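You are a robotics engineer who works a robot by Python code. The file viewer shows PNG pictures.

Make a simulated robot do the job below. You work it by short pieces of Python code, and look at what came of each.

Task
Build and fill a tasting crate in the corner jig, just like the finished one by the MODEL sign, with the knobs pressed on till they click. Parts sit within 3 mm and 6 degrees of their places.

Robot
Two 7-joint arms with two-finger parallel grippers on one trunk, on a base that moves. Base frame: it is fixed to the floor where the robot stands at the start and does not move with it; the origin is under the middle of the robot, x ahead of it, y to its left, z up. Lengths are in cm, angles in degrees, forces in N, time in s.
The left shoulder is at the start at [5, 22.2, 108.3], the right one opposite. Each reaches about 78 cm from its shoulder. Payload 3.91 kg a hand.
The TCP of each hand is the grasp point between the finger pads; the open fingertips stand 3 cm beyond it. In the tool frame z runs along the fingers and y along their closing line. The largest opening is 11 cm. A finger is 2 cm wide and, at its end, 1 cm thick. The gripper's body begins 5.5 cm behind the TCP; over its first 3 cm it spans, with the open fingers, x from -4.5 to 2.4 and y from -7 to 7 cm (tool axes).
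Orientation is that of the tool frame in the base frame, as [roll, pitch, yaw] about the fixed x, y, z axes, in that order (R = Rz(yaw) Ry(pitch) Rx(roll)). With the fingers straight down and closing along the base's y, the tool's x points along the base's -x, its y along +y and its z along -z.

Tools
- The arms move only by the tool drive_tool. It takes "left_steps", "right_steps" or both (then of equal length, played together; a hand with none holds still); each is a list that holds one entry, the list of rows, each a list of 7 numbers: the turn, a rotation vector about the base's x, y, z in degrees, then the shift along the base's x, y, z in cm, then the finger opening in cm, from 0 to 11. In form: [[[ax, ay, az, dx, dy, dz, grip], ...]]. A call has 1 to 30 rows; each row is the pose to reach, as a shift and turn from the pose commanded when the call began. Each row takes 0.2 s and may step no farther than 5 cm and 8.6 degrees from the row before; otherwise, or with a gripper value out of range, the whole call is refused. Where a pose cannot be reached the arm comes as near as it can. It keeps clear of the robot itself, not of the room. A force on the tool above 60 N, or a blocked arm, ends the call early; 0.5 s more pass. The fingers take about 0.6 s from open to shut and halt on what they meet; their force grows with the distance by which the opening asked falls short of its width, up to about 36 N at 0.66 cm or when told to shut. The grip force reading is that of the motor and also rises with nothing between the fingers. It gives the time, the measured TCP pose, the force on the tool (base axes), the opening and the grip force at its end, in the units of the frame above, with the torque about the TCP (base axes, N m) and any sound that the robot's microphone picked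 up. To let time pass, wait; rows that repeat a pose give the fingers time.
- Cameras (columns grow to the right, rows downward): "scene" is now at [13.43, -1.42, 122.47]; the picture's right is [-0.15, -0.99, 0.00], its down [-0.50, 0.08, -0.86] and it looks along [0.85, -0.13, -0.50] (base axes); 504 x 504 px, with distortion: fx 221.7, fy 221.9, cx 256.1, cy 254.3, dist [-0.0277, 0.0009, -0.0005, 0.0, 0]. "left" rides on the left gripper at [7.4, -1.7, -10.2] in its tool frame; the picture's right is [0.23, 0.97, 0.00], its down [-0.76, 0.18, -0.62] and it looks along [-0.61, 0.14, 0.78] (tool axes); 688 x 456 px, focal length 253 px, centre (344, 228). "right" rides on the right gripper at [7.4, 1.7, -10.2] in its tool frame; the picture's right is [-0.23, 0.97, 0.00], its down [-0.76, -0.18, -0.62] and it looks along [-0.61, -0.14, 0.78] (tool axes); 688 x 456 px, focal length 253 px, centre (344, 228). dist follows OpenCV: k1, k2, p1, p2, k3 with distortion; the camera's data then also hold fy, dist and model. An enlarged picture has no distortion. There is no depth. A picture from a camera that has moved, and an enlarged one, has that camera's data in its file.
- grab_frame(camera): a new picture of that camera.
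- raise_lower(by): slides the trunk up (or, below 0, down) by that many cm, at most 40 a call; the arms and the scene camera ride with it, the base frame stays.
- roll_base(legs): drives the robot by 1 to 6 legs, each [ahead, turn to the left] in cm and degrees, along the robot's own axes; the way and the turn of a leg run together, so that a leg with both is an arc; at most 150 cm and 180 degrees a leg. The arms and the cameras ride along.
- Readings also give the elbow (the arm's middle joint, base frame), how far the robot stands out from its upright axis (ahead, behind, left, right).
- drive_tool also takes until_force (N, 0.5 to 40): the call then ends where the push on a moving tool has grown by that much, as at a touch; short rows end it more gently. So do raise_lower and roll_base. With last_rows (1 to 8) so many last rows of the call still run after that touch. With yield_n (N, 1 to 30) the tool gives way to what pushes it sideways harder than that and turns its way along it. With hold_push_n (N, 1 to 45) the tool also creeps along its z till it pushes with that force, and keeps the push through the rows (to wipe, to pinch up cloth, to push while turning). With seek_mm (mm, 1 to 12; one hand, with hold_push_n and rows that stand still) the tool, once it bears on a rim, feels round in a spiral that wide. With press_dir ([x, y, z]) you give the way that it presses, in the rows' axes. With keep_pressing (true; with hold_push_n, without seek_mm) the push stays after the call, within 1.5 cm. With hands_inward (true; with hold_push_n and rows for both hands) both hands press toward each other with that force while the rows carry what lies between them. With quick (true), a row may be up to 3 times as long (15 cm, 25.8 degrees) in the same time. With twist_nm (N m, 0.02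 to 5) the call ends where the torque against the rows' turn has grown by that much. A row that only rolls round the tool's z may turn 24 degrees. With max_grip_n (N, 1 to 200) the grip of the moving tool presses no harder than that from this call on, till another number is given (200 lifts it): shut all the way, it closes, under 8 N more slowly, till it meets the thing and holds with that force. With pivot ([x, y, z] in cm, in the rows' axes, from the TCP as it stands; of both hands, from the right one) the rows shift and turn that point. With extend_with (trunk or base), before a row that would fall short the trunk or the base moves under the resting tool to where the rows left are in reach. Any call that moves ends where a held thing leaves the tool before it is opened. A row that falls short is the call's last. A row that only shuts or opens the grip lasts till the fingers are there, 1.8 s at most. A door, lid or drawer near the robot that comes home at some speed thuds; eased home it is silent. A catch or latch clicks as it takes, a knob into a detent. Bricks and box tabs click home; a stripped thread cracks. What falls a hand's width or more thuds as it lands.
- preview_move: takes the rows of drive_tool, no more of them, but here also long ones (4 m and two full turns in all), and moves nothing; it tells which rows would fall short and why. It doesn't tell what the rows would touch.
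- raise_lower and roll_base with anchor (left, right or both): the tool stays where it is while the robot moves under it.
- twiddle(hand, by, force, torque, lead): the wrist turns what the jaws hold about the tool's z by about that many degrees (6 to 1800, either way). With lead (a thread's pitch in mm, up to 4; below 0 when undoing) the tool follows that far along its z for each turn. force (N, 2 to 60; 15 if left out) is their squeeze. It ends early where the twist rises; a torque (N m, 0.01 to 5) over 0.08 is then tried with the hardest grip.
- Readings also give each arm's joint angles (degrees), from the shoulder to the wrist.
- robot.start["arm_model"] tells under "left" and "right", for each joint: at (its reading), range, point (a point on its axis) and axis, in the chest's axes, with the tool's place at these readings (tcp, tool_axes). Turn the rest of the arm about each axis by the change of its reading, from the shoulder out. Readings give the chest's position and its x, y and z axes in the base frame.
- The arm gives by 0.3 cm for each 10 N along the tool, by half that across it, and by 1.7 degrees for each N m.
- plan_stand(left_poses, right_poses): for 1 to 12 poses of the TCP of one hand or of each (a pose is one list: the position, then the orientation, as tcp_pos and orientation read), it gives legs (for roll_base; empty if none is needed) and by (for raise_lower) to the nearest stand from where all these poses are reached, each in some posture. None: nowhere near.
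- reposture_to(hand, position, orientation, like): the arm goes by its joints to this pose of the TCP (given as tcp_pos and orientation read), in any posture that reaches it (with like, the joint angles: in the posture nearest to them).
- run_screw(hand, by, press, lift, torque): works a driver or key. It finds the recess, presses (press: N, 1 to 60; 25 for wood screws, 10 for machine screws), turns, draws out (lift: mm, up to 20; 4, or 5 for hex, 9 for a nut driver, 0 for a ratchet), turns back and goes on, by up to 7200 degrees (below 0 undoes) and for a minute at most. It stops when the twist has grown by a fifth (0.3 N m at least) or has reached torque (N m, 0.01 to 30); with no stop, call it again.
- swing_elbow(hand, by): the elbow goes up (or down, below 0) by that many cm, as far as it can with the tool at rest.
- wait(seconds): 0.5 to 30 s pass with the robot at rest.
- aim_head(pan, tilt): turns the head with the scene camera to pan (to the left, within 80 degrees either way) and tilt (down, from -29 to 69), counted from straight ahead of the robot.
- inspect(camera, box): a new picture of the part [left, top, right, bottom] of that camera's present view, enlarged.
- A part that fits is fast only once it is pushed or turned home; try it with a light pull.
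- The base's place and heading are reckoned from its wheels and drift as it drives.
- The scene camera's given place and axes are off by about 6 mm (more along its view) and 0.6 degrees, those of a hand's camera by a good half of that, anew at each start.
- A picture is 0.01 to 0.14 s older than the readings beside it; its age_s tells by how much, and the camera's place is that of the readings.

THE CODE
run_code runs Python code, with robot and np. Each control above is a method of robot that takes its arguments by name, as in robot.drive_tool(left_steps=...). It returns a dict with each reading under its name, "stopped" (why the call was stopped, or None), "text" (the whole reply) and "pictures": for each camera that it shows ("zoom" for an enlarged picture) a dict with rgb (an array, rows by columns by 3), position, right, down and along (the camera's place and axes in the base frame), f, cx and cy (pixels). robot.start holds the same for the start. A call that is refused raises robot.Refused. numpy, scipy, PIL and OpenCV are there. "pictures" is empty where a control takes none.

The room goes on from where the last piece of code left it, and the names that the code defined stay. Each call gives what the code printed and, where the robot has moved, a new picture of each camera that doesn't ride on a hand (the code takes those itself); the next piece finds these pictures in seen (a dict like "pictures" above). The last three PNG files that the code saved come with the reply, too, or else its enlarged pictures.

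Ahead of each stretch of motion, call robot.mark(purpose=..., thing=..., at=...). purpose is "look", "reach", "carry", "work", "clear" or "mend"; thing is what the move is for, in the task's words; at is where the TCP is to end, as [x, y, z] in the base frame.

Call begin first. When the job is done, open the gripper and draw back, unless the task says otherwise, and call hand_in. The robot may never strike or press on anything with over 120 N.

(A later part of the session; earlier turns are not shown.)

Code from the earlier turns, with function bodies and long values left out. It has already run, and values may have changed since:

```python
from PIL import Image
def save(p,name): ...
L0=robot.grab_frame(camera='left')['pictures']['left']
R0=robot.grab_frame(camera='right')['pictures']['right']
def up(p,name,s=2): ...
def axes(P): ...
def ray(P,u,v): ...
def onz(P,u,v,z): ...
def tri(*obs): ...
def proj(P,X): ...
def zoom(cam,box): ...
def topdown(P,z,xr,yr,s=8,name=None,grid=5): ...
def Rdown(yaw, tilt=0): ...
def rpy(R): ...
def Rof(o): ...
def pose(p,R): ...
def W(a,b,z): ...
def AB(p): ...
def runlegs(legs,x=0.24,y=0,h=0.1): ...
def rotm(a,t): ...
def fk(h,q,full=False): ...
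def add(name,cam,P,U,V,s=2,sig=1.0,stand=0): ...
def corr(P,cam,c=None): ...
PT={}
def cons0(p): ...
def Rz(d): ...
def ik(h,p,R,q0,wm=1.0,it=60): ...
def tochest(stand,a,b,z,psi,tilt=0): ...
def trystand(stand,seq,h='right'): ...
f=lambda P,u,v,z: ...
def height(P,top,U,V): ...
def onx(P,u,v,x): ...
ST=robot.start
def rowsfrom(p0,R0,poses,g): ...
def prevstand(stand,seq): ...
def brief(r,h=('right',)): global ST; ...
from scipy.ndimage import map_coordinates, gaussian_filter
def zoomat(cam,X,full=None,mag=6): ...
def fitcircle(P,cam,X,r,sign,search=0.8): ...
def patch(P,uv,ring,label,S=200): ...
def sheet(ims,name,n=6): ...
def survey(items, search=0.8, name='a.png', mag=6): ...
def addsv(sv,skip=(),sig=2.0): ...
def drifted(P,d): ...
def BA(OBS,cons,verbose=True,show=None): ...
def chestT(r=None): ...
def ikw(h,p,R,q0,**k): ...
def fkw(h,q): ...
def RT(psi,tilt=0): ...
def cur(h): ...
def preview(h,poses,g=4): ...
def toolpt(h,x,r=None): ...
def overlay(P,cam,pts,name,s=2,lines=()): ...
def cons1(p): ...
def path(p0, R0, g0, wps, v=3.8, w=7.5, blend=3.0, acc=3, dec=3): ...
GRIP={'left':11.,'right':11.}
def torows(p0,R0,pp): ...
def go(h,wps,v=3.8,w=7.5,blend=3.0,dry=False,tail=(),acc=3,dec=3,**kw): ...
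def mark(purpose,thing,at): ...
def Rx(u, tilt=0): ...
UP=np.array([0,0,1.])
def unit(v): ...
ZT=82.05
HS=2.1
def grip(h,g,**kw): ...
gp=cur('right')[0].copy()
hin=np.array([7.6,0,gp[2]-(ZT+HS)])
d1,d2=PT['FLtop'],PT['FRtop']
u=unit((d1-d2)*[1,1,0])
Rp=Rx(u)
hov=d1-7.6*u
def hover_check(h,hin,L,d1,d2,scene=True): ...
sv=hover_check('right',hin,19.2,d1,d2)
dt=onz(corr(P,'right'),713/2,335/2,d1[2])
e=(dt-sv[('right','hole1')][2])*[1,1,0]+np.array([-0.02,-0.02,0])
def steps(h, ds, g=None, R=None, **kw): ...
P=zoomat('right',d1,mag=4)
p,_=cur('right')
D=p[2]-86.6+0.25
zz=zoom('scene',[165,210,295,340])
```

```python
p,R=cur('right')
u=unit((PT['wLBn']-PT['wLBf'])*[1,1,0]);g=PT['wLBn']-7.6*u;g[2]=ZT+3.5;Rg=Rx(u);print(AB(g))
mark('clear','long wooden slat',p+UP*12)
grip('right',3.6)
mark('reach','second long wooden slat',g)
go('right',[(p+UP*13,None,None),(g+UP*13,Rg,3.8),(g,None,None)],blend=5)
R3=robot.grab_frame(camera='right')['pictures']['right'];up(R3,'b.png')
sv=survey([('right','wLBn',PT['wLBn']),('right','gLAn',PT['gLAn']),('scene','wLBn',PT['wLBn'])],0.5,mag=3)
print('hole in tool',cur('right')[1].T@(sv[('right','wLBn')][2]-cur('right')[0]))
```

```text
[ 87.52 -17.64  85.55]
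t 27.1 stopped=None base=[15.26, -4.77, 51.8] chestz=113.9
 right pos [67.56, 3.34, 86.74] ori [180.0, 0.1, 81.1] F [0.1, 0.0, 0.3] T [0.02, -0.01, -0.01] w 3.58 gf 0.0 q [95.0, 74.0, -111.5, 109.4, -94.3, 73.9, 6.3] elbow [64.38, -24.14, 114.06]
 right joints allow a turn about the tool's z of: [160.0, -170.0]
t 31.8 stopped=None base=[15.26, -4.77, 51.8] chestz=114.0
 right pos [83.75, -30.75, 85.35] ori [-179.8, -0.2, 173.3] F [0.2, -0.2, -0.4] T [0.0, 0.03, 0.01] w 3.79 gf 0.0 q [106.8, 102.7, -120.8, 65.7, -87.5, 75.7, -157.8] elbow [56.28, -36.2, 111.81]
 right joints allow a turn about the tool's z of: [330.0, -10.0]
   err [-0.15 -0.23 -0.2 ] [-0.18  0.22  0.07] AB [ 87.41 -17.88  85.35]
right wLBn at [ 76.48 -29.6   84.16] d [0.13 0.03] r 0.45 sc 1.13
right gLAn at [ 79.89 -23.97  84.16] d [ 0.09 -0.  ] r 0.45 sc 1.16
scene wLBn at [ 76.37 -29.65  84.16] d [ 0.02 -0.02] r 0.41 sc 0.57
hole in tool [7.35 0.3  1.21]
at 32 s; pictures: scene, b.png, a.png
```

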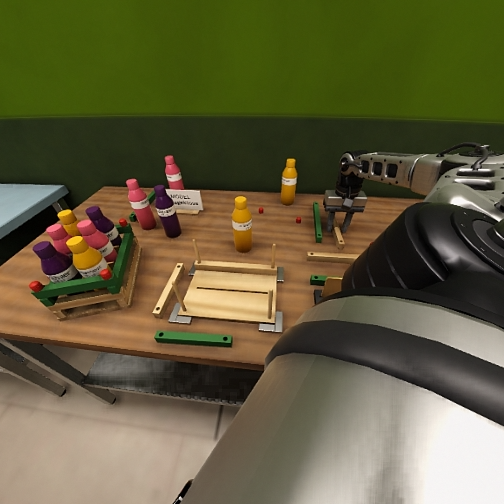

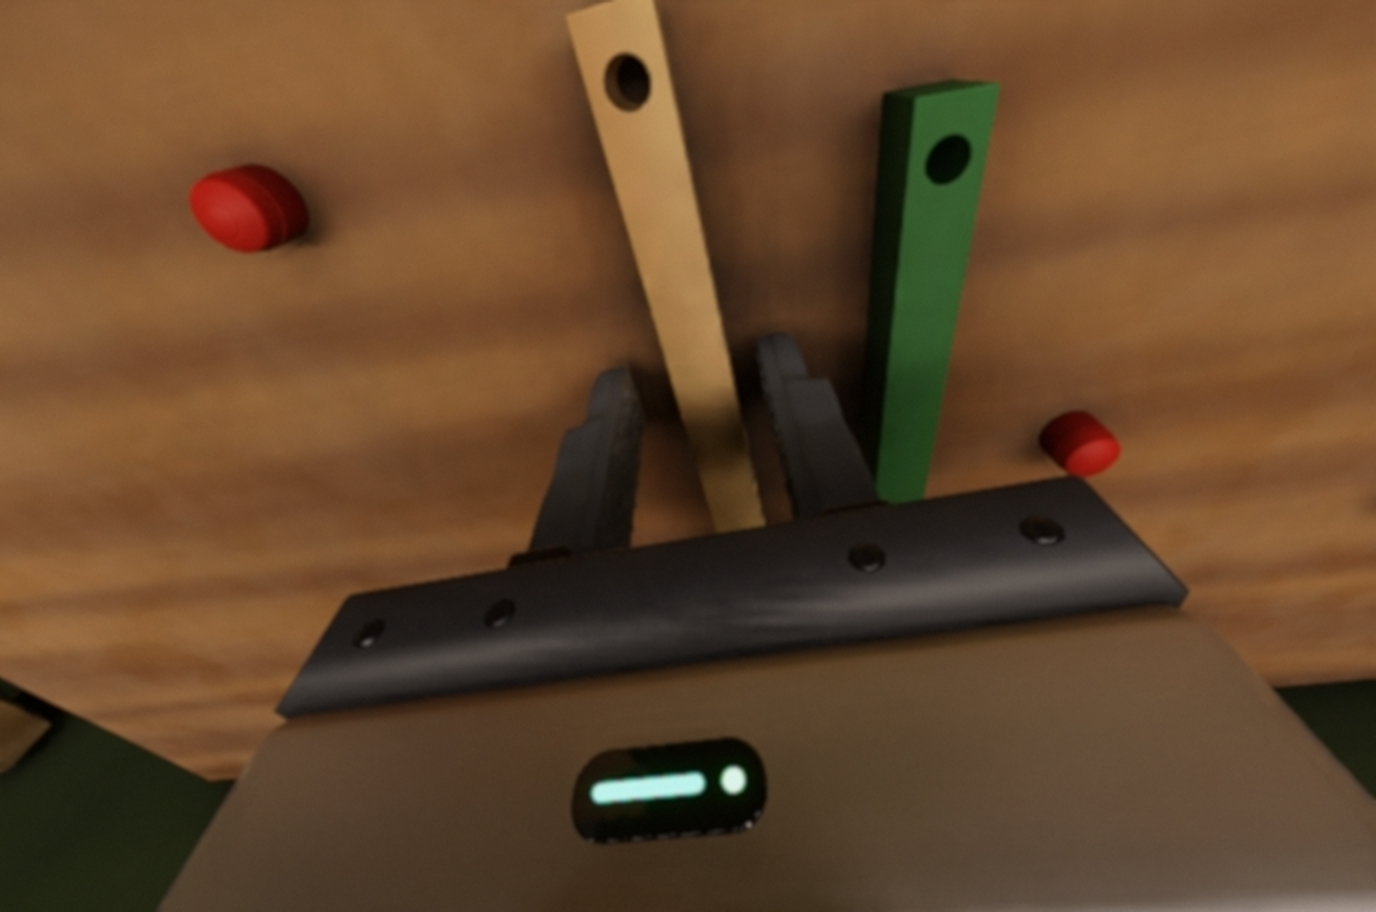

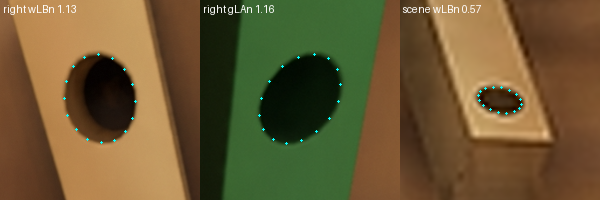

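```python
def inhand(h,guess,show=None):
    p,R=cur(h);H=p+R@np.array(guess,float)
    P=zoomat(h,H,mag=3);C,uv,sc,rr,ring=fitcircle(P,h,H,0.46,-1,0.6);x=R.T@(C-p)
    print('hole in tool',x,'sc %.2f r %.2f'%(sc,rr));return x
def slatline(h,hin,xs=(5.5,2.0)):
    # centre line of the held slat's top face in tool axes, from its two edges
    p,R=cur(h);P=robot.grab_frame(camera=h)['pictures'][h];out=[]
    P=zoom(h,[230,0,460,260]);Q=corr(P,h);im=gaussian_filter(P['rgb'].astype(float),(0.7,0.7,0))
    ys=np.arange(-1.5,1.5,.01)
    for x in np.arange(hin[0]-1,1.5,-1.0):
        uv=proj(Q,[p+R@np.array([x,y,hin[2]]) for y in ys]);c=np.array([map_coordinates(im[...,k],[uv[:,1]-.5,uv[:,0]-.5],order=1) for k in range(3)]).T
        gr=np.linalg.norm(np.gradient(c,axis=0),axis=1)
        e=[ys[m][np.argmax(gr[m])] for m in (np.abs(ys-hin[1]+.8)<.22,np.abs(ys-hin[1]-.8)<.22)];out.append([x,*e])
    out=np.array(out);print('edges',out.T.round(2).tolist(),'slope deg',np.degrees(np.polyfit(out[:,0],out[:,1:],1)[0]))
grip('right',0)
gp=cur('right')[0].copy();hin=inhand('right',[7.4,0.1,gp[2]-(ZT+HS)]);slatline('right',hin)
```

```text
t 32.3 stopped=None base=[15.26, -4.77, 51.8] chestz=114.0
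 right pos [83.76, -30.73, 85.36] ori [-179.8, -0.2, 173.3] F [0.4, 0.1, 1.3] T [0.0, -0.02, 0.02] w 1.48 gf 35.6 q [106.8, 102.7, -120.8, 65.7, -87.5, 75.7, -157.7] elbow [56.71, -36.34, 111.73]
 right joints allow a turn about the tool's z of: [330.0, -10.0]
hole in tool [7.34 0.   1.21] sc 1.12 r 0.45
edges [[6.34, 5.34, 4.34, 3.34, 2.34], [-0.77, -0.77, -0.79, -0.77, -0.78], [0.79, 0.8, 0.79, 0.8, 0.8]] slope deg [ 0.11 -0.11]
at 32 s; pictures: scene, 156_zoom.png, 158_zoom.png
```

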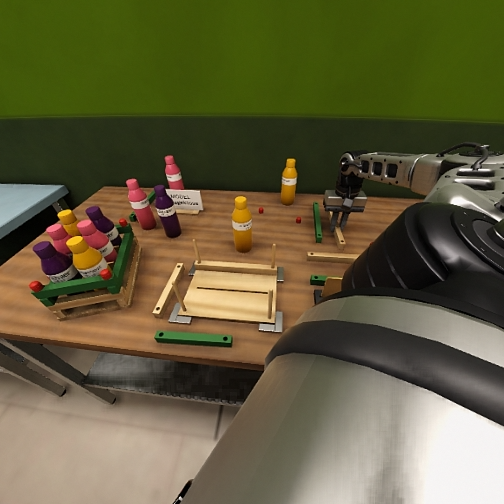

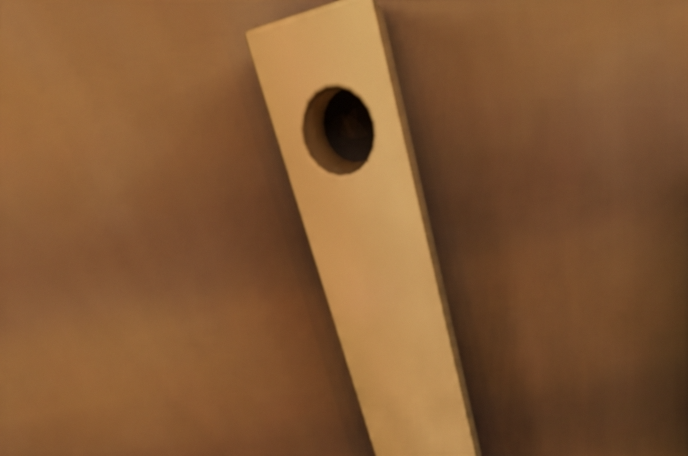

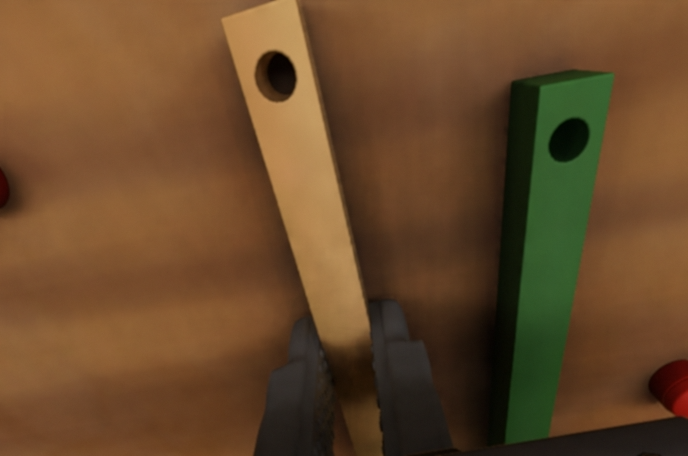

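```python
def hoverpose(hin,d1,d2,gap=0.8):
    u=unit((d1-d2)*[1,1,0]);Rp=Rx(u);H=d1+UP*(gap+HS);return H-Rp@hin,Rp
def hovercheck(h,hin,L,d1,d2):
    p,R=cur(h);hin2=inhand(h,hin);H1=p+R@hin2;H2=p+R@(hin2-[L,0,0])
    print('model hole-dowel',H1-d1,H2-d2)
    P=zoomat(h,H1,mag=5);th=np.linspace(0,2*np.pi,40);c=np.c_[np.cos(th),np.sin(th),0*th]
    below=np.array([H1[0],H1[1],d1[2]])
    I1=overlay(P,h,[below],None,1,[below+.26*c])
    ims=[I1.resize((756,501))]
    S=robot.grab_frame(camera='scene')['pictures']['scene']
    for H,d in((H1,d1),(H2,d2)):
        Z=zoomat('scene',d,S,mag=12)
        if Z is not None: ims.append(overlay(Z,'scene',[H,d],None,1,[H+.46*c,d+.26*c]))
    I=Image.new('RGB',(sum(m.width for m in ims),504));x=0
    for m in ims: I.paste(m,(x,0));x+=m.width
    I.save('b.png');return P,H1,hin2
d1,d2=PT['NLtop'],PT['NRtop'];hov,Rp=hoverpose(hin,d1,d2)
mark('carry','second long wooden slat',[hov[0],hov[1],gp[2]+1.1])
go('right',[(gp*[1,1,0]+UP*100,None,None),(hov*[1,1,0]+UP*101,Rp,None),(hov,None,None)],blend=5)
P,H1,hin=hovercheck('right',hin,19.2,d1,d2)
```

```text
t 36.8 stopped=None base=[15.26, -4.77, 51.8] chestz=113.8
 right pos [54.86, 5.88, 97.21] ori [179.7, 0.2, 80.8] F [0.4, -0.5, -0.2] T [-0.01, 0.0, -0.01] w 1.48 gf 36.1 q [98.2, 67.6, -93.6, 131.3, -85.1, 91.4, 34.6] elbow [65.12, -20.69, 115.72]
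 right joints allow a turn about the tool's z of: [130.0, -200.0]
   err [0.26 0.08 0.16] [-0.25 -0.26 -0.16] AB [53.36 14.02 97.21]
hole in tool [ 7.49 -0.12  1.21] sc 1.01 r 0.45
model hole-dowel [0.19 0.25 3.03] [0.14 0.25 3.1 ]
at 37 s; pictures: scene, b.png
```

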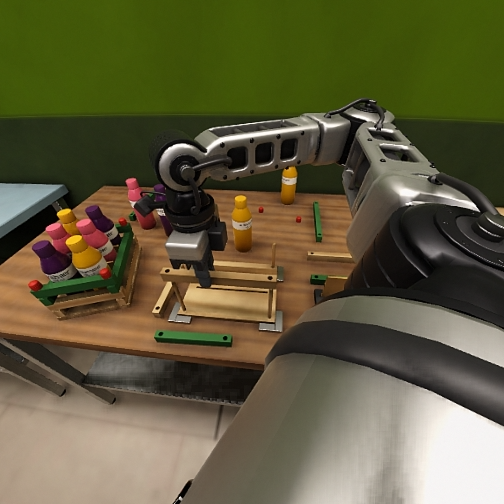

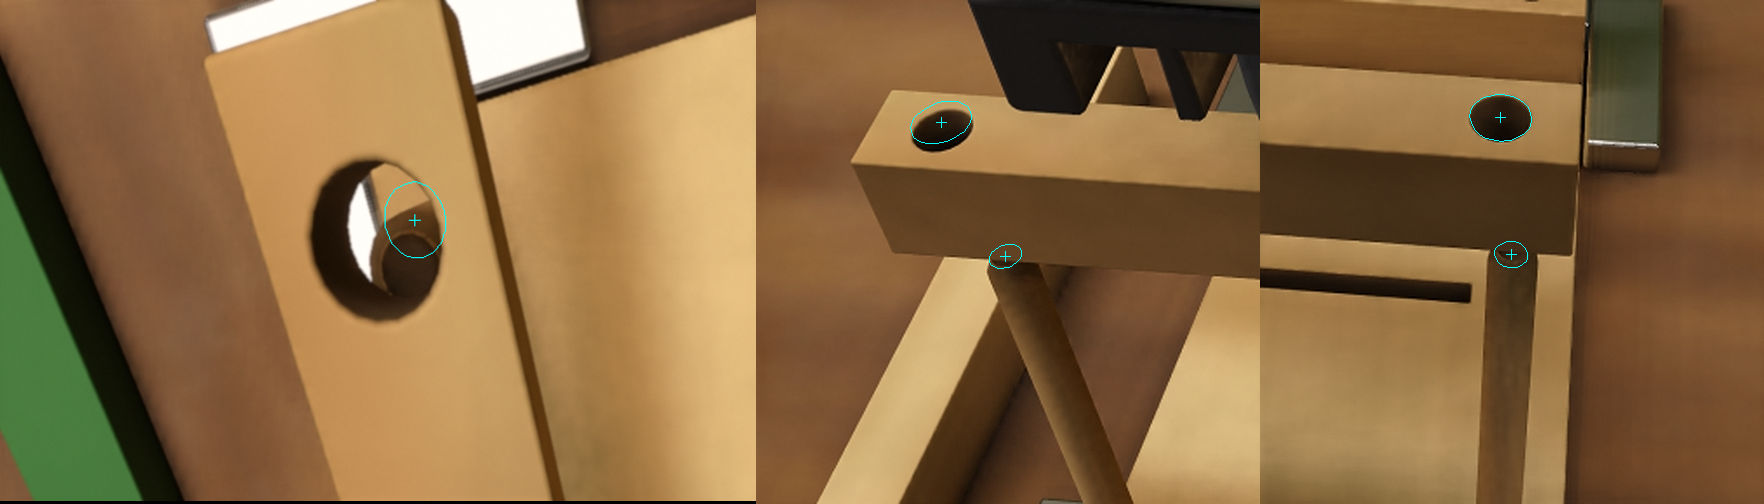

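```python
r=robot.grab_frame(camera='right');print(r.keys());print(r['text'])
Pf=r['pictures']['right'];p,R=cur('right');print(R.T@(Pf['position']-p),R.T@Pf['along'],R.T@Pf['right'])
R0c=Rof(robot.start['right_orientation']);print(R0c.T@(R0['position']-np.array(robot.start['right_tcp_pos'])),R0c.T@R0['along'],R0c.T@R0['right'])
r=robot.preview_move(right_steps=[[[0,0,0,0,0,0,0]]]);print(r.keys())
```

```text
dict_keys(['stopped', 'text', 'taken', 'pictures'])
taken
[  7.33   1.56 -10.11] [-0.61 -0.14  0.78] [-0.22  0.97 -0.  ]
[  7.48   1.66 -10.15] [-0.61 -0.14  0.78] [-0.23  0.97  0.  ]
dict_keys(['stopped', 'text', 'every row is in reach', 'pictures'])
at 37 s; pictures: scene
```

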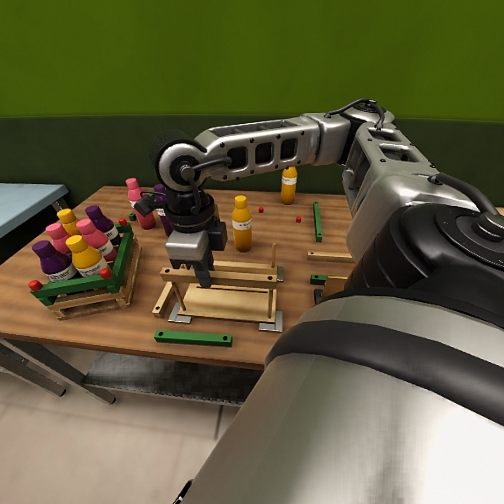

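```python
MOUNT={}
for h,Pc,mp in (('right',R0,[7.44,1.68,-10.17]),('left',L0,[7.42,-1.68,-10.17])):
    Rc=Rof(robot.start[h+'_orientation']);MOUNT[h]=(np.array(mp),Rc.T@axes(Pc))
def cur(h):
    P=robot.grab_frame(camera=h)['pictures'][h];R=axes(P)@MOUNT[h][1].T
    return np.array(P['position'])-R@MOUNT[h][0],R
print(cur('right')[0],rpy(cur('right')[1]),ST['right_tcp_pos'],ST['right_orientation'])
k=688/756
dt=onz(corr(P,'right'),410*k,268*k,d1[2]);e=(dt-H1)*[1,1,0];print(dt,d1,e)
def thread(h,e,R=None):
    return steps(h,[e-UP*.15,e-UP*.45,e-UP*.9,e-UP*1.4,e-UP*1.9,e-UP*2.4],R=R,until_force=3)
r=thread('right',e)
P=zoomat('right',d1,mag=4);overlay(P,'right',[d1],'b.png',1)
zz=zoom('scene',[150,230,300,350]);up(zz,'c.png',1)
```

```text
[54.75  5.78 97.15] [179.69   0.22  80.93] [54.86, 5.88, 97.21] [179.7, 0.2, 80.8]
[55.76 13.01 92.94] [55.76 13.04 92.94] [-0.19 -0.28 -0.  ]
t 38.3 stopped=None base=[15.26, -4.77, 51.8] chestz=113.8
 right pos [54.53, 5.69, 94.8] ori [179.7, 0.3, 81.1] F [0.5, 0.1, -0.9] T [0.02, -0.04, 0.01] w 1.48 gf 36.0 q [95.0, 67.9, -95.4, 132.1, -89.2, 88.7, 34.8] elbow [65.29, -20.94, 114.69]
 right joints allow a turn about the tool's z of: [130.0, -200.0]
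   err [ 0.03  0.14 -0.02] AB [53.13 13.74 94.73]
at 38 s; pictures: scene, b.png, c.png
```

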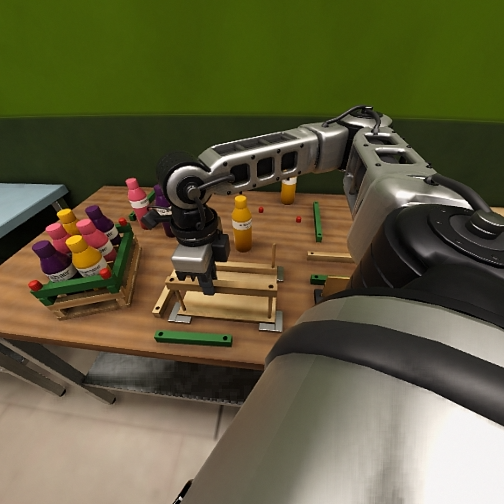

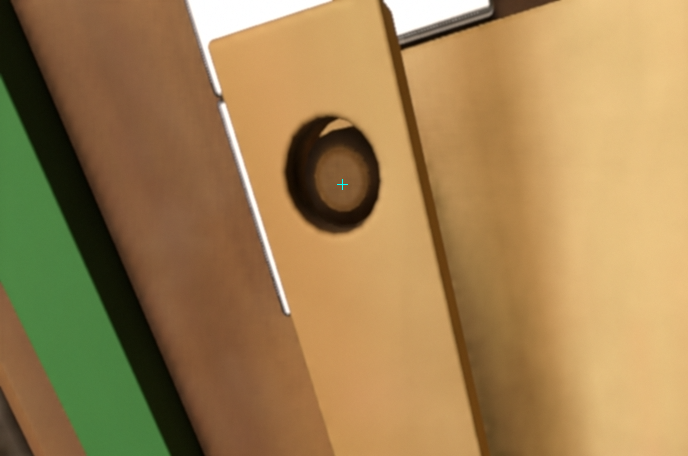

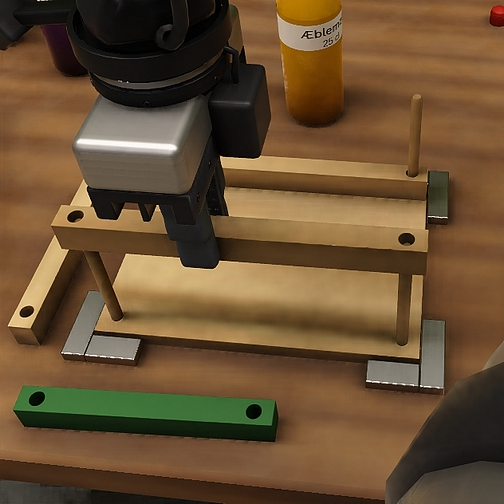

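```python
def seat(h,zexp,f=6):
    p,_=cur(h);D=p[2]-zexp+0.3;n=max(2,int(np.ceil(D/0.9)))
    r=steps(h,[-UP*D*k/n for k in range(1,n+1)],until_force=f)
    dz=cur(h)[0][2]-zexp;print('seat dz %.2f'%dz);return dz
def brief(r,h=('right',)):
    global ST
    if 'right_tcp_pos' in r: ST=r
    s='t %.1f stopped=%s base=%s chestz=%.1f'%(r['t'],r['stopped'],r.get('robot x, y, heading'),r['chest position'][2])
    for k in h:
        s+='\n %s F %s T %s w %s gf %s q %s elbow %s'%(k,r[k+'_force'],r[k+'_torque'],r[k+'_width'],r[k+'_grip_force'],np.round(r[k+'_joint angles']).tolist(),AB(r[k+'_elbow']).round(0))
    extra=[l for l in r['text'].split('\n') if not l.startswith(('t:','left_','right_','trunk travel','robot x','stands out','chest','head pan','right joints allow','left joints allow','stopped in row'))]
    if extra: s+='\n '+' | '.join(extra)
    print(s)
ZB=83.15
dz=seat('right',ZB+HS+hin[2])
assert abs(dz)<0.35
zz=zoom('scene',[150,230,300,350]);up(zz,'c.png',1)
p,R=cur('right')
u=unit((PT['w1hN']-PT['w1hF'])*[1,1,0]);g=PT['w1hN']-6.6*u;g[2]=ZT+3.5;Rg=Rx(u);print(AB(g))
mark('clear','second long wooden slat',p+UP*12)
grip('right',3.6)
mark('reach','short wooden slat',g)
go('right',[(p*[1,1,0]+UP*99,None,None),(g*[1,1,0]+UP*99,Rg,None),(g,None,None)],blend=2.5)
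R3=robot.grab_frame(camera='right')['pictures']['right'];up(R3,'b.png',1)
hin=inhand('right',[6.6,0,cur('right')[0][2]-ZT-HS])
```

```text
t 42.5 stopped=stopped in row 10 (right hand): the force on the tool changed by as much as was asked; the commanded pose now lies on the row's line, as far along as the tool got base=[15.26, -4.77, 51.8] chestz=113.4
 right F [0.2, -0.2, 0.6] T [-0.2, 0.03, 0.01] w 1.48 gf 35.6 q [87.0, 66.0, -104.0, 130.0, -103.0, 78.0, 36.0] elbow [ 67. -10. 112.]
   err [ 0.07 -0.15  0.5 ] AB [53.22 13.6  86.65]
seat dz 0.20
[59.02 26.87 85.55]
t 43.0 stopped=None base=[15.26, -4.77, 51.8] chestz=113.4
 right F [-0.3, 0.5, -0.2] T [-0.04, 0.02, 0.01] w 3.56 gf 0.1 q [87.0, 66.0, -104.0, 130.0, -103.0, 78.0, 36.0] elbow [ 67. -10. 112.]
t 47.6 stopped=None base=[15.26, -4.77, 51.8] chestz=112.9
 right F [-0.1, 0.2, 0.6] T [0.01, 0.01, 0.02] w 3.56 gf 0.1 q [86.0, 47.0, -100.0, 95.0, -94.0, 78.0, -70.0] elbow [ 67.   0. 111.]
   err [-0.    0.09 -0.  ] [-0.3  -0.19  0.01] AB [59.   26.96 85.55]
hole in tool [ 6.59 -0.12  1.4 ] sc 1.12 r 0.45
at 48 s; pictures: scene, c.png, b.png
```

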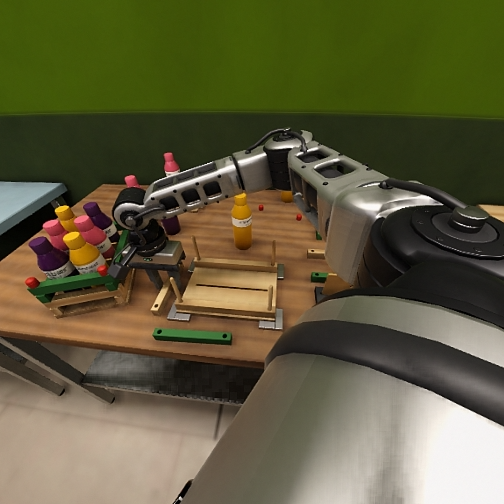

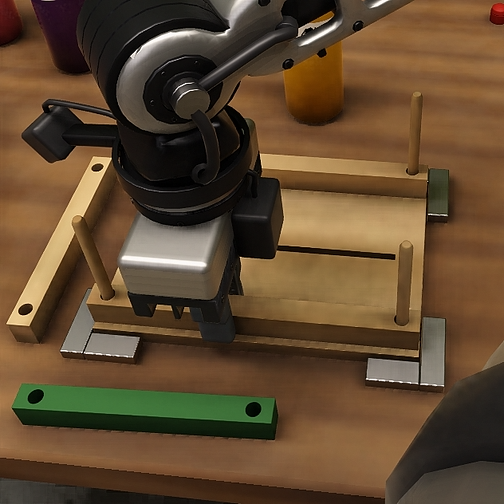

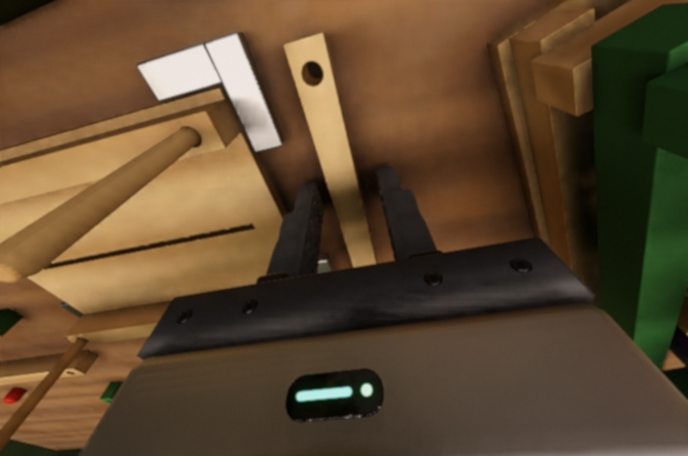

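```python
grip('right',0)
gp=cur('right')[0].copy();hin=inhand('right',[6.6,0,gp[2]-(ZT+HS)])
d1,d2=PT['NLtop'],PT['FLtop'];hov,Rp=hoverpose(hin,d1,d2)
mark('carry','short wooden slat',[hov[0],hov[1],gp[2]+1.1+HS])
go('right',[(gp*[1,1,0]+UP*99.5,None,None),(hov*[1,1,0]+UP*99.5,Rp,None),(hov,None,None)],blend=2.5)
P,H1,hin=hovercheck('right',hin,13.2,d1,d2)
```

```text
t 48.2 stopped=None base=[15.26, -4.77, 51.8] chestz=112.9
 right F [-0.6, 0.1, -0.5] T [-0.01, -0.03, -0.02] w 1.48 gf 36.6 q [86.0, 47.0, -100.0, 95.0, -94.0, 78.0, -70.0] elbow [ 67.   0. 111.]
hole in tool [ 6.6  -0.04  1.39] sc 1.12 r 0.45
t 50.3 stopped=None base=[15.26, -4.77, 51.8] chestz=113.2
 right F [-0.4, 0.3, -0.3] T [0.02, 0.03, 0.01] w 1.48 gf 35.9 q [97.0, 59.0, -93.0, 108.0, -85.0, 92.0, -70.0] elbow [ 67.  -7. 115.]
   err [ 0.19 -0.14  0.03] [-0.16  0.14  0.05] AB [59.99 21.12 97.26]
hole in tool [ 6.6  -0.03  1.39] sc 1.06 r 0.45
model hole-dowel [ 0.19 -0.14  2.94] [ 0.2  -0.13  2.91]
at 50 s; pictures: scene, b.png
```

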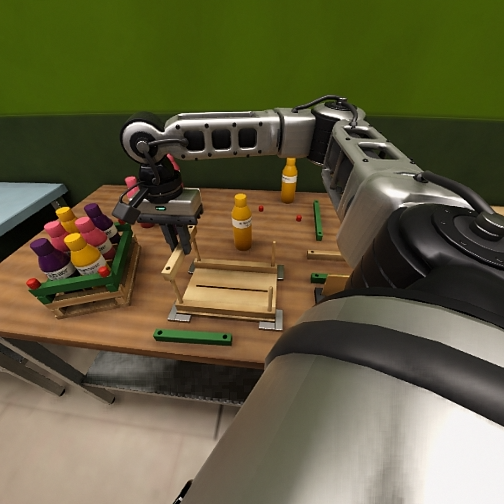

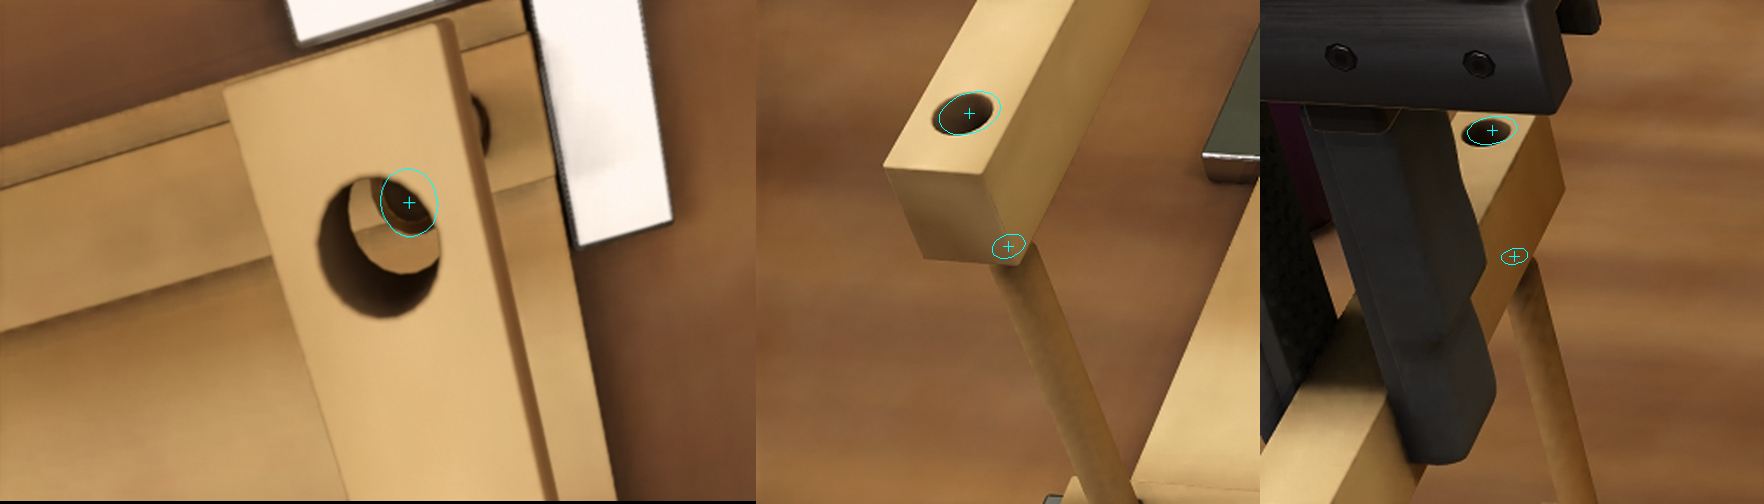

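```python
dt=onz(corr(P,'right'),413*k,188*k,d1[2]);e=(dt-H1)*[1,1,0];print(dt,d1,e)
r=thread('right',e)
assert r['stopped'] is None
print('hole now',inhand('right',hin))
P=zoomat('right',d1,mag=4);overlay(P,'right',[d1],'b.png',1)
dz=seat('right',ZB+2*HS+hin[2])
zz=zoom('scene',[140,210,290,360]);up(zz,'c.png',2)
```

```text
[55.85 12.99 92.94] [55.76 13.04 92.94] [-0.09  0.08 -0.  ]
t 51.8 stopped=stopped in row 5 (right hand): the force on the tool changed by as much as was asked; the commanded pose now lies on the row's line, as far along as the tool got base=[15.26, -4.77, 51.8] chestz=113.2
 right F [-0.2, 0.2, 0.3] T [0.02, 0.02, 0.02] w 1.48 gf 35.8 q [96.0, 59.0, -93.0, 108.0, -86.0, 91.0, -70.0] elbow [ 67.  -6. 115.]
   err [-0.16  0.19  1.36] AB [59.7  21.35 96.22]
Traceback (most recent call last):
  File "code38", line 4, in <module>
    assert r['stopped'] is None
           ^^^^^^^^^^^^^^^^^^^^
AssertionError
at 52 s; pictures: scene
```

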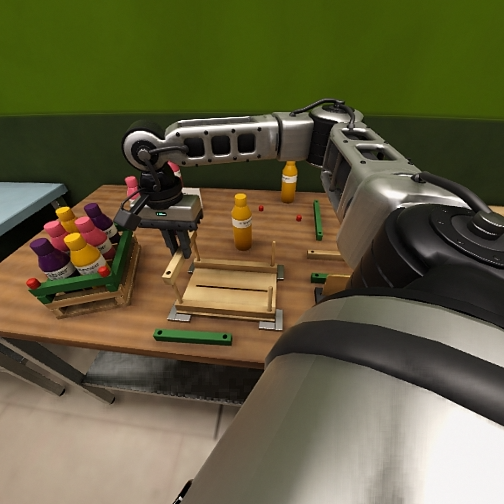

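```python
P,H1,hin=hovercheck('right',hin,13.2,d1,d2)
```

```text
hole in tool [ 6.6  -0.04  1.39] sc 1.17 r 0.45
model hole-dowel [-0.07  0.12  1.91] [-0.06  0.16  1.87]
at 52 s; pictures: b.png
```

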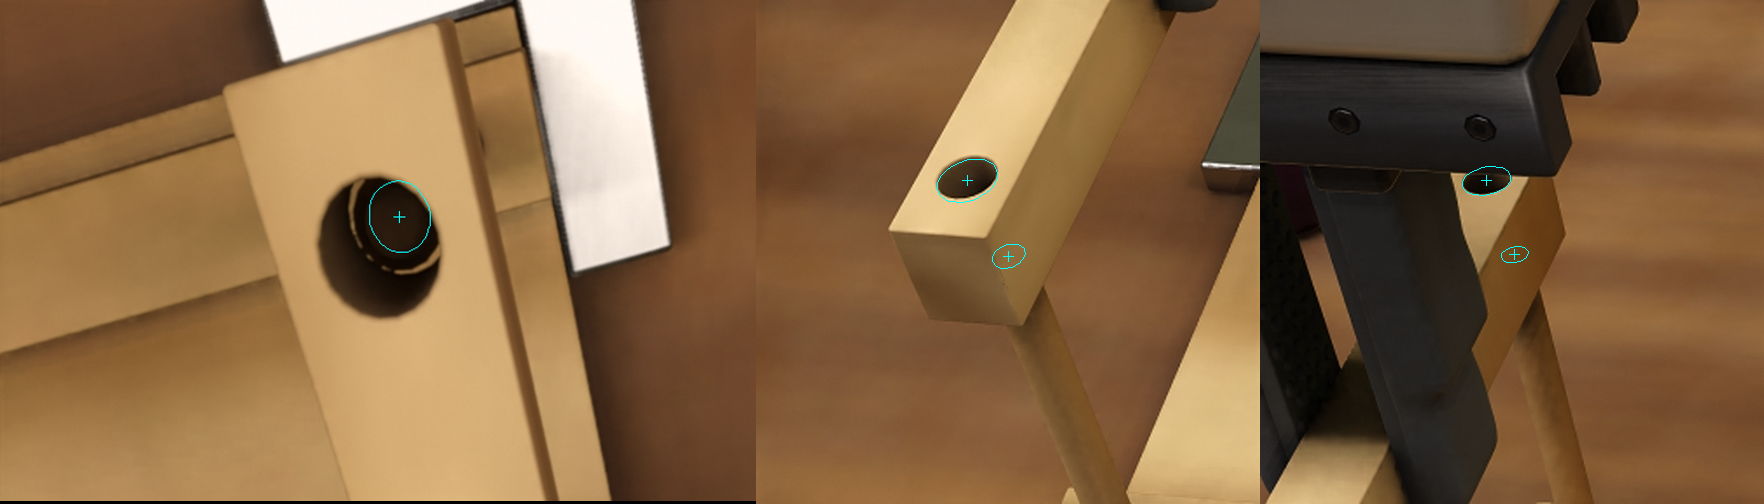

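```python
dz=seat('right',ZB+2*HS+hin[2],f=7)
zz=zoom('scene',[140,210,290,360]);up(zz,'c.png',2)
```

```text
t 55.6 stopped=stopped in row 9 (right hand): the force on the tool changed by as much as was asked; the commanded pose now lies on the row's line, as far along as the tool got base=[15.26, -4.77, 51.8] chestz=113.2
 right F [3.5, -0.6, 1.0] T [-0.02, -0.1, -0.02] w 1.48 gf 36.1 q [87.0, 58.0, -96.0, 108.0, -94.0, 82.0, -69.0] elbow [ 68.  -6. 112.]
   err [-0.04  0.06  0.41] AB [59.65 21.41 88.85]
seat dz 0.11
at 56 s; pictures: scene, c.png
```

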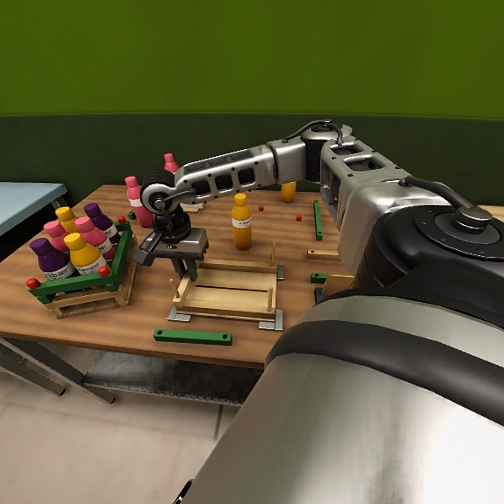

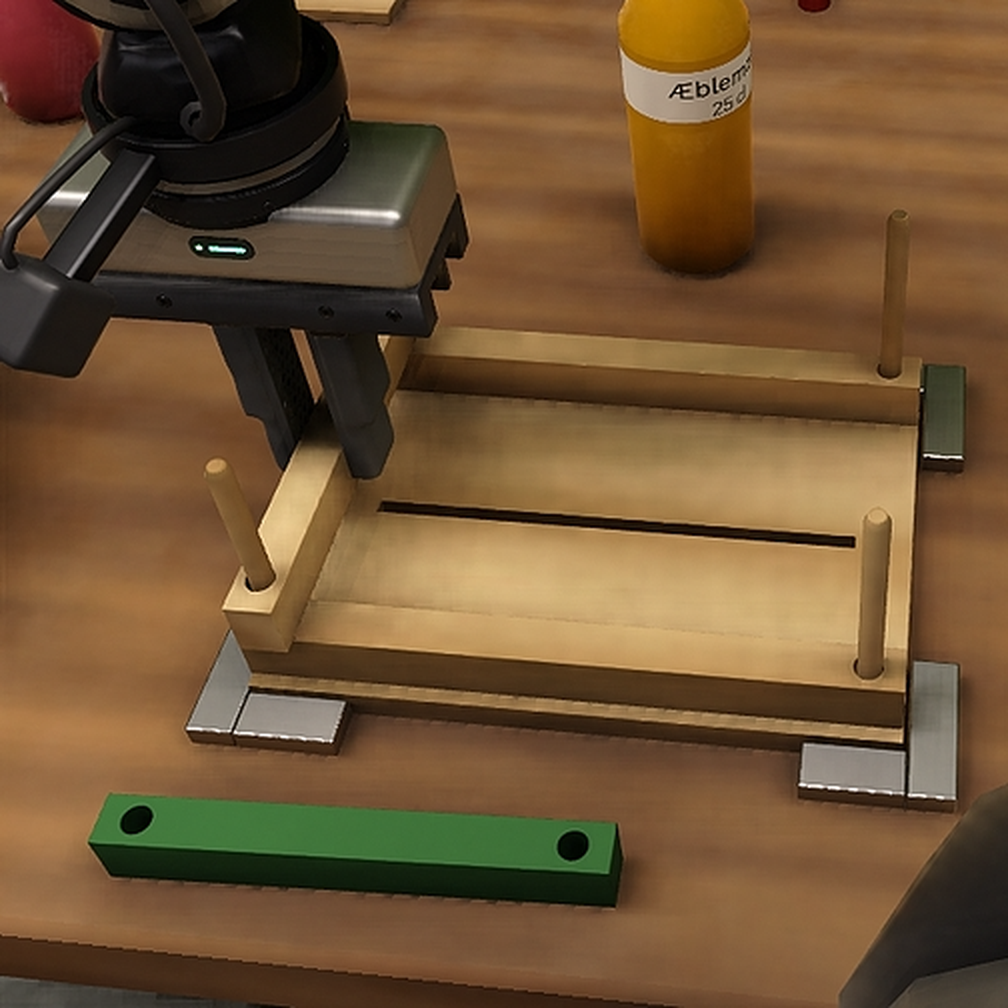

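```python
def fetch(h,thing,hc,hf,x,prev,zclear=99.5,open_=3.6,via=(),blend=4,tilt=0):
    p,R=cur(h)
    u=unit((hc-hf)*[1,1,0]);g=hc-x*u;g[2]=ZT+3.5;Rg=Rx(u);print('grasp',AB(g))
    if prev:
        mark('clear',prev,p*[1,1,0]+UP*zclear);grip(h,open_)
    mark('reach',thing,g)
    go(h,[(p*[1,1,0]+UP*zclear,None,None),*via,(g*[1,1,0]+UP*min(zclear,98),Rg,open_),(g,None,None)],blend=blend)
    R3=robot.grab_frame(camera=h)['pictures'][h];up(R3,'c.png',1)
    return inhand(h,[x,0,cur(h)[0][2]-ZT-HS])
hin=fetch('right','second short wooden slat',PT['wSBl'],PT['wSBr'],6.6,'short wooden slat')
assert abs(hin[1])<0.5
grip('right',0)
gp=cur('right')[0].copy();hin=inhand('right',[6.6,0,gp[2]-(ZT+HS)])
d1,d2=PT['NRtop'],PT['FRtop'];hov,Rp=hoverpose(hin,d1,d2)
mark('carry','second short wooden slat',[hov[0],hov[1],gp[2]+1.1+HS])
go('right',[(gp*[1,1,0]+UP*99.5,None,None),(hov*[1,1,0]+UP*100,Rp,None),(hov,None,None)],blend=3)
P,H1,hin=hovercheck('right',hin,13.2,d1,d2)
```

```text
grasp [ 73.66 -15.32  85.55]
t 56.1 stopped=None base=[15.25, -4.77, 51.8] chestz=113.2
 right F [-1.0, -0.2, 0.9] T [0.0, -0.03, 0.0] w 3.58 gf 0.1 q [87.0, 58.0, -97.0, 108.0, -94.0, 82.0, -69.0] elbow [ 68.  -6. 112.]
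t 60.6 stopped=None base=[15.26, -4.77, 51.8] chestz=113.4
 right F [-0.2, -0.5, 0.3] T [0.0, 0.01, -0.01] w 3.58 gf 0.0 q [97.0, 124.0, -110.0, 108.0, -98.0, 78.0, -44.0] elbow [ 53. -35. 111.]
   err [ 0.23 -0.12 -0.01] [ 0.26 -0.11  0.04] AB [ 73.9  -15.41  85.54]
hole in tool [ 6.75 -0.1   1.39] sc 1.14 r 0.45
t 61.1 stopped=None base=[15.26, -4.77, 51.8] chestz=113.4
 right F [-0.6, 0.2, -0.2] T [0.02, -0.03, -0.01] w 1.5 gf 36.3 q [97.0, 124.0, -110.0, 108.0, -98.0, 78.0, -43.0] elbow [ 53. -35. 111.]
hole in tool [ 6.75 -0.05  1.41] sc 1.13 r 0.45
t 65.4 stopped=None base=[15.26, -4.77, 51.8] chestz=113.0
 right F [0.7, -0.8, 0.4] T [0.06, -0.01, 0.0] w 1.5 gf 36.0 q [85.0, 101.0, -77.0, 138.0, -84.0, 94.0, -82.0] elbow [ 62. -27. 114.]
   err [-0.03  0.11  0.12] [ 0.38 -0.01  0.34] AB [59.73  2.14 97.37]
hole in tool [ 6.76 -0.03  1.41] sc 0.95 r 0.46
model hole-dowel [-0.04  0.1   3.02] [-0.03  0.17  3.01]
at 65 s; pictures: scene, c.png, b.png
```

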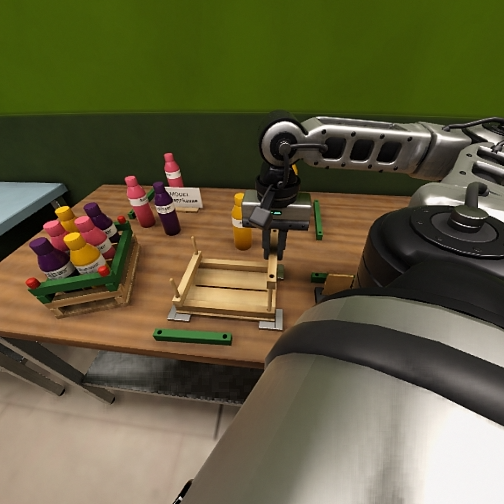

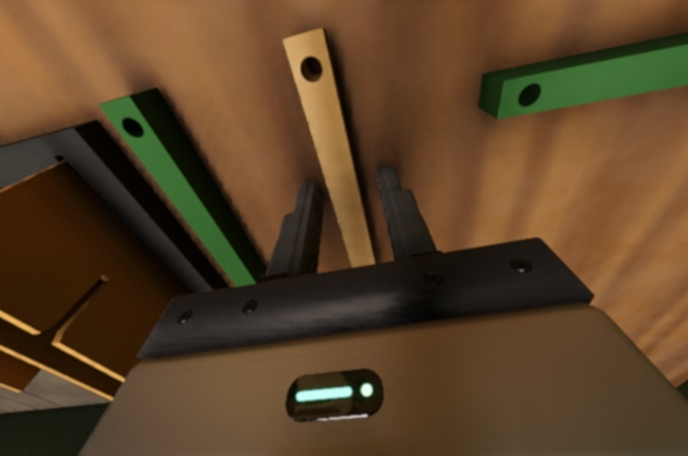

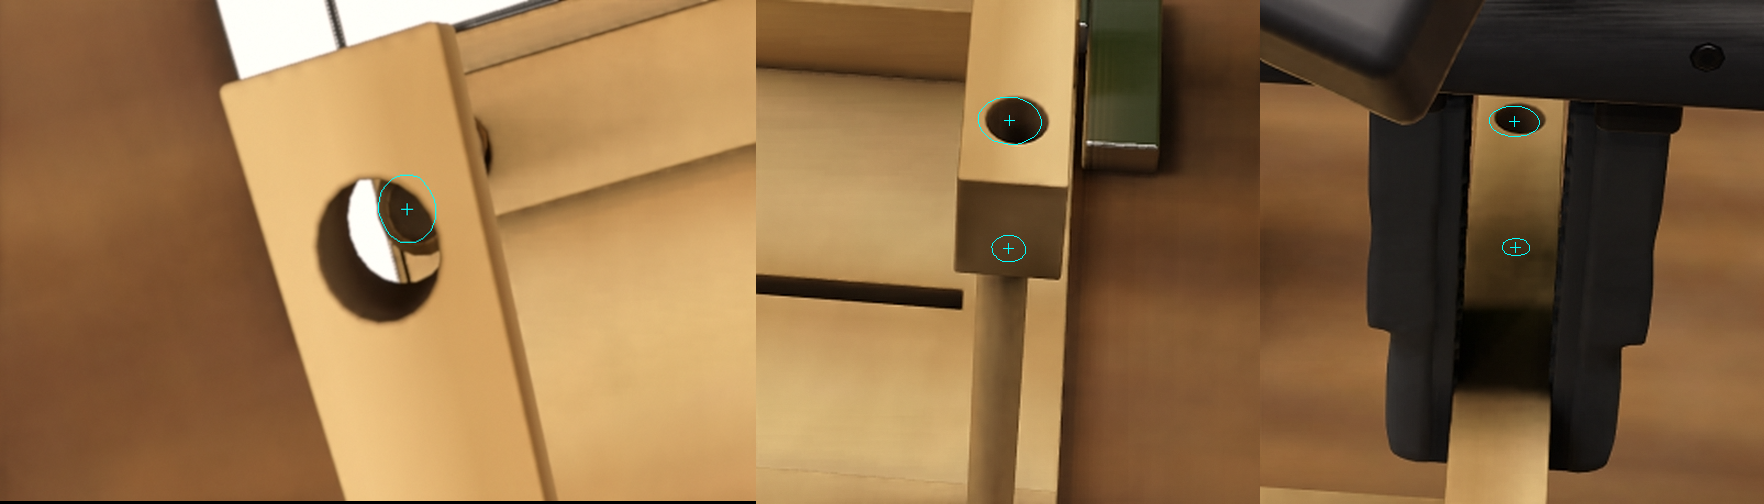

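```python
def thread(h,e,R=None,f=5):
    return steps(h,[e-UP*.15,e-UP*.45,e-UP*.9,e-UP*1.4,e-UP*1.9,e-UP*2.4],R=R,until_force=f)
def insert(h,e,layer,hin,d1):
    r=thread(h,e)
    h2=inhand(h,hin);P=zoomat(h,d1,mag=4);overlay(P,h,[d1],'b.png',1)
    assert r['stopped'] is None and np.linalg.norm(h2-hin)<0.08,'check'
    return seat(h,ZB+layer*HS+hin[2],f=7)
dt=onz(corr(P,'right'),416*k,205*k,d1[2]);e=(dt-H1)*[1,1,0];print(dt,d1,e)
dz=insert('right',e,2,hin,d1)
zz=zoom('scene',[160,210,310,360]);up(zz,'c.png',2)
```

```text
[52.69 -5.73 92.94] [52.74 -5.91 92.94] [-0.    0.09 -0.  ]
t 66.9 stopped=None base=[15.26, -4.77, 51.8] chestz=113.0
 right F [-0.4, 0.3, 0.1] T [0.01, 0.02, -0.01] w 1.5 gf 36.1 q [82.0, 101.0, -81.0, 139.0, -88.0, 90.0, -81.0] elbow [ 62. -27. 114.]
   err [ 0.08 -0.2  -0.17] AB [59.83  2.04 94.81]
hole in tool [ 6.76 -0.03  1.41] sc 1.18 r 0.45
t 70.2 stopped=stopped in row 8 (right hand): the force on the tool changed by as much as was asked; the commanded pose now lies on the row's line, as far along as the tool got base=[15.26, -4.77, 51.8] chestz=113.0
 right F [-0.1, -0.6, 1.2] T [-0.05, 0.05, 0.03] w 1.5 gf 35.6 q [74.0, 99.0, -88.0, 138.0, -99.0, 78.0, -80.0] elbow [ 63. -26. 114.]
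   err [-0.09  0.03  0.37] AB [59.73  2.06 88.83]
seat dz 0.07
at 70 s; pictures: scene, b.png, c.png
```

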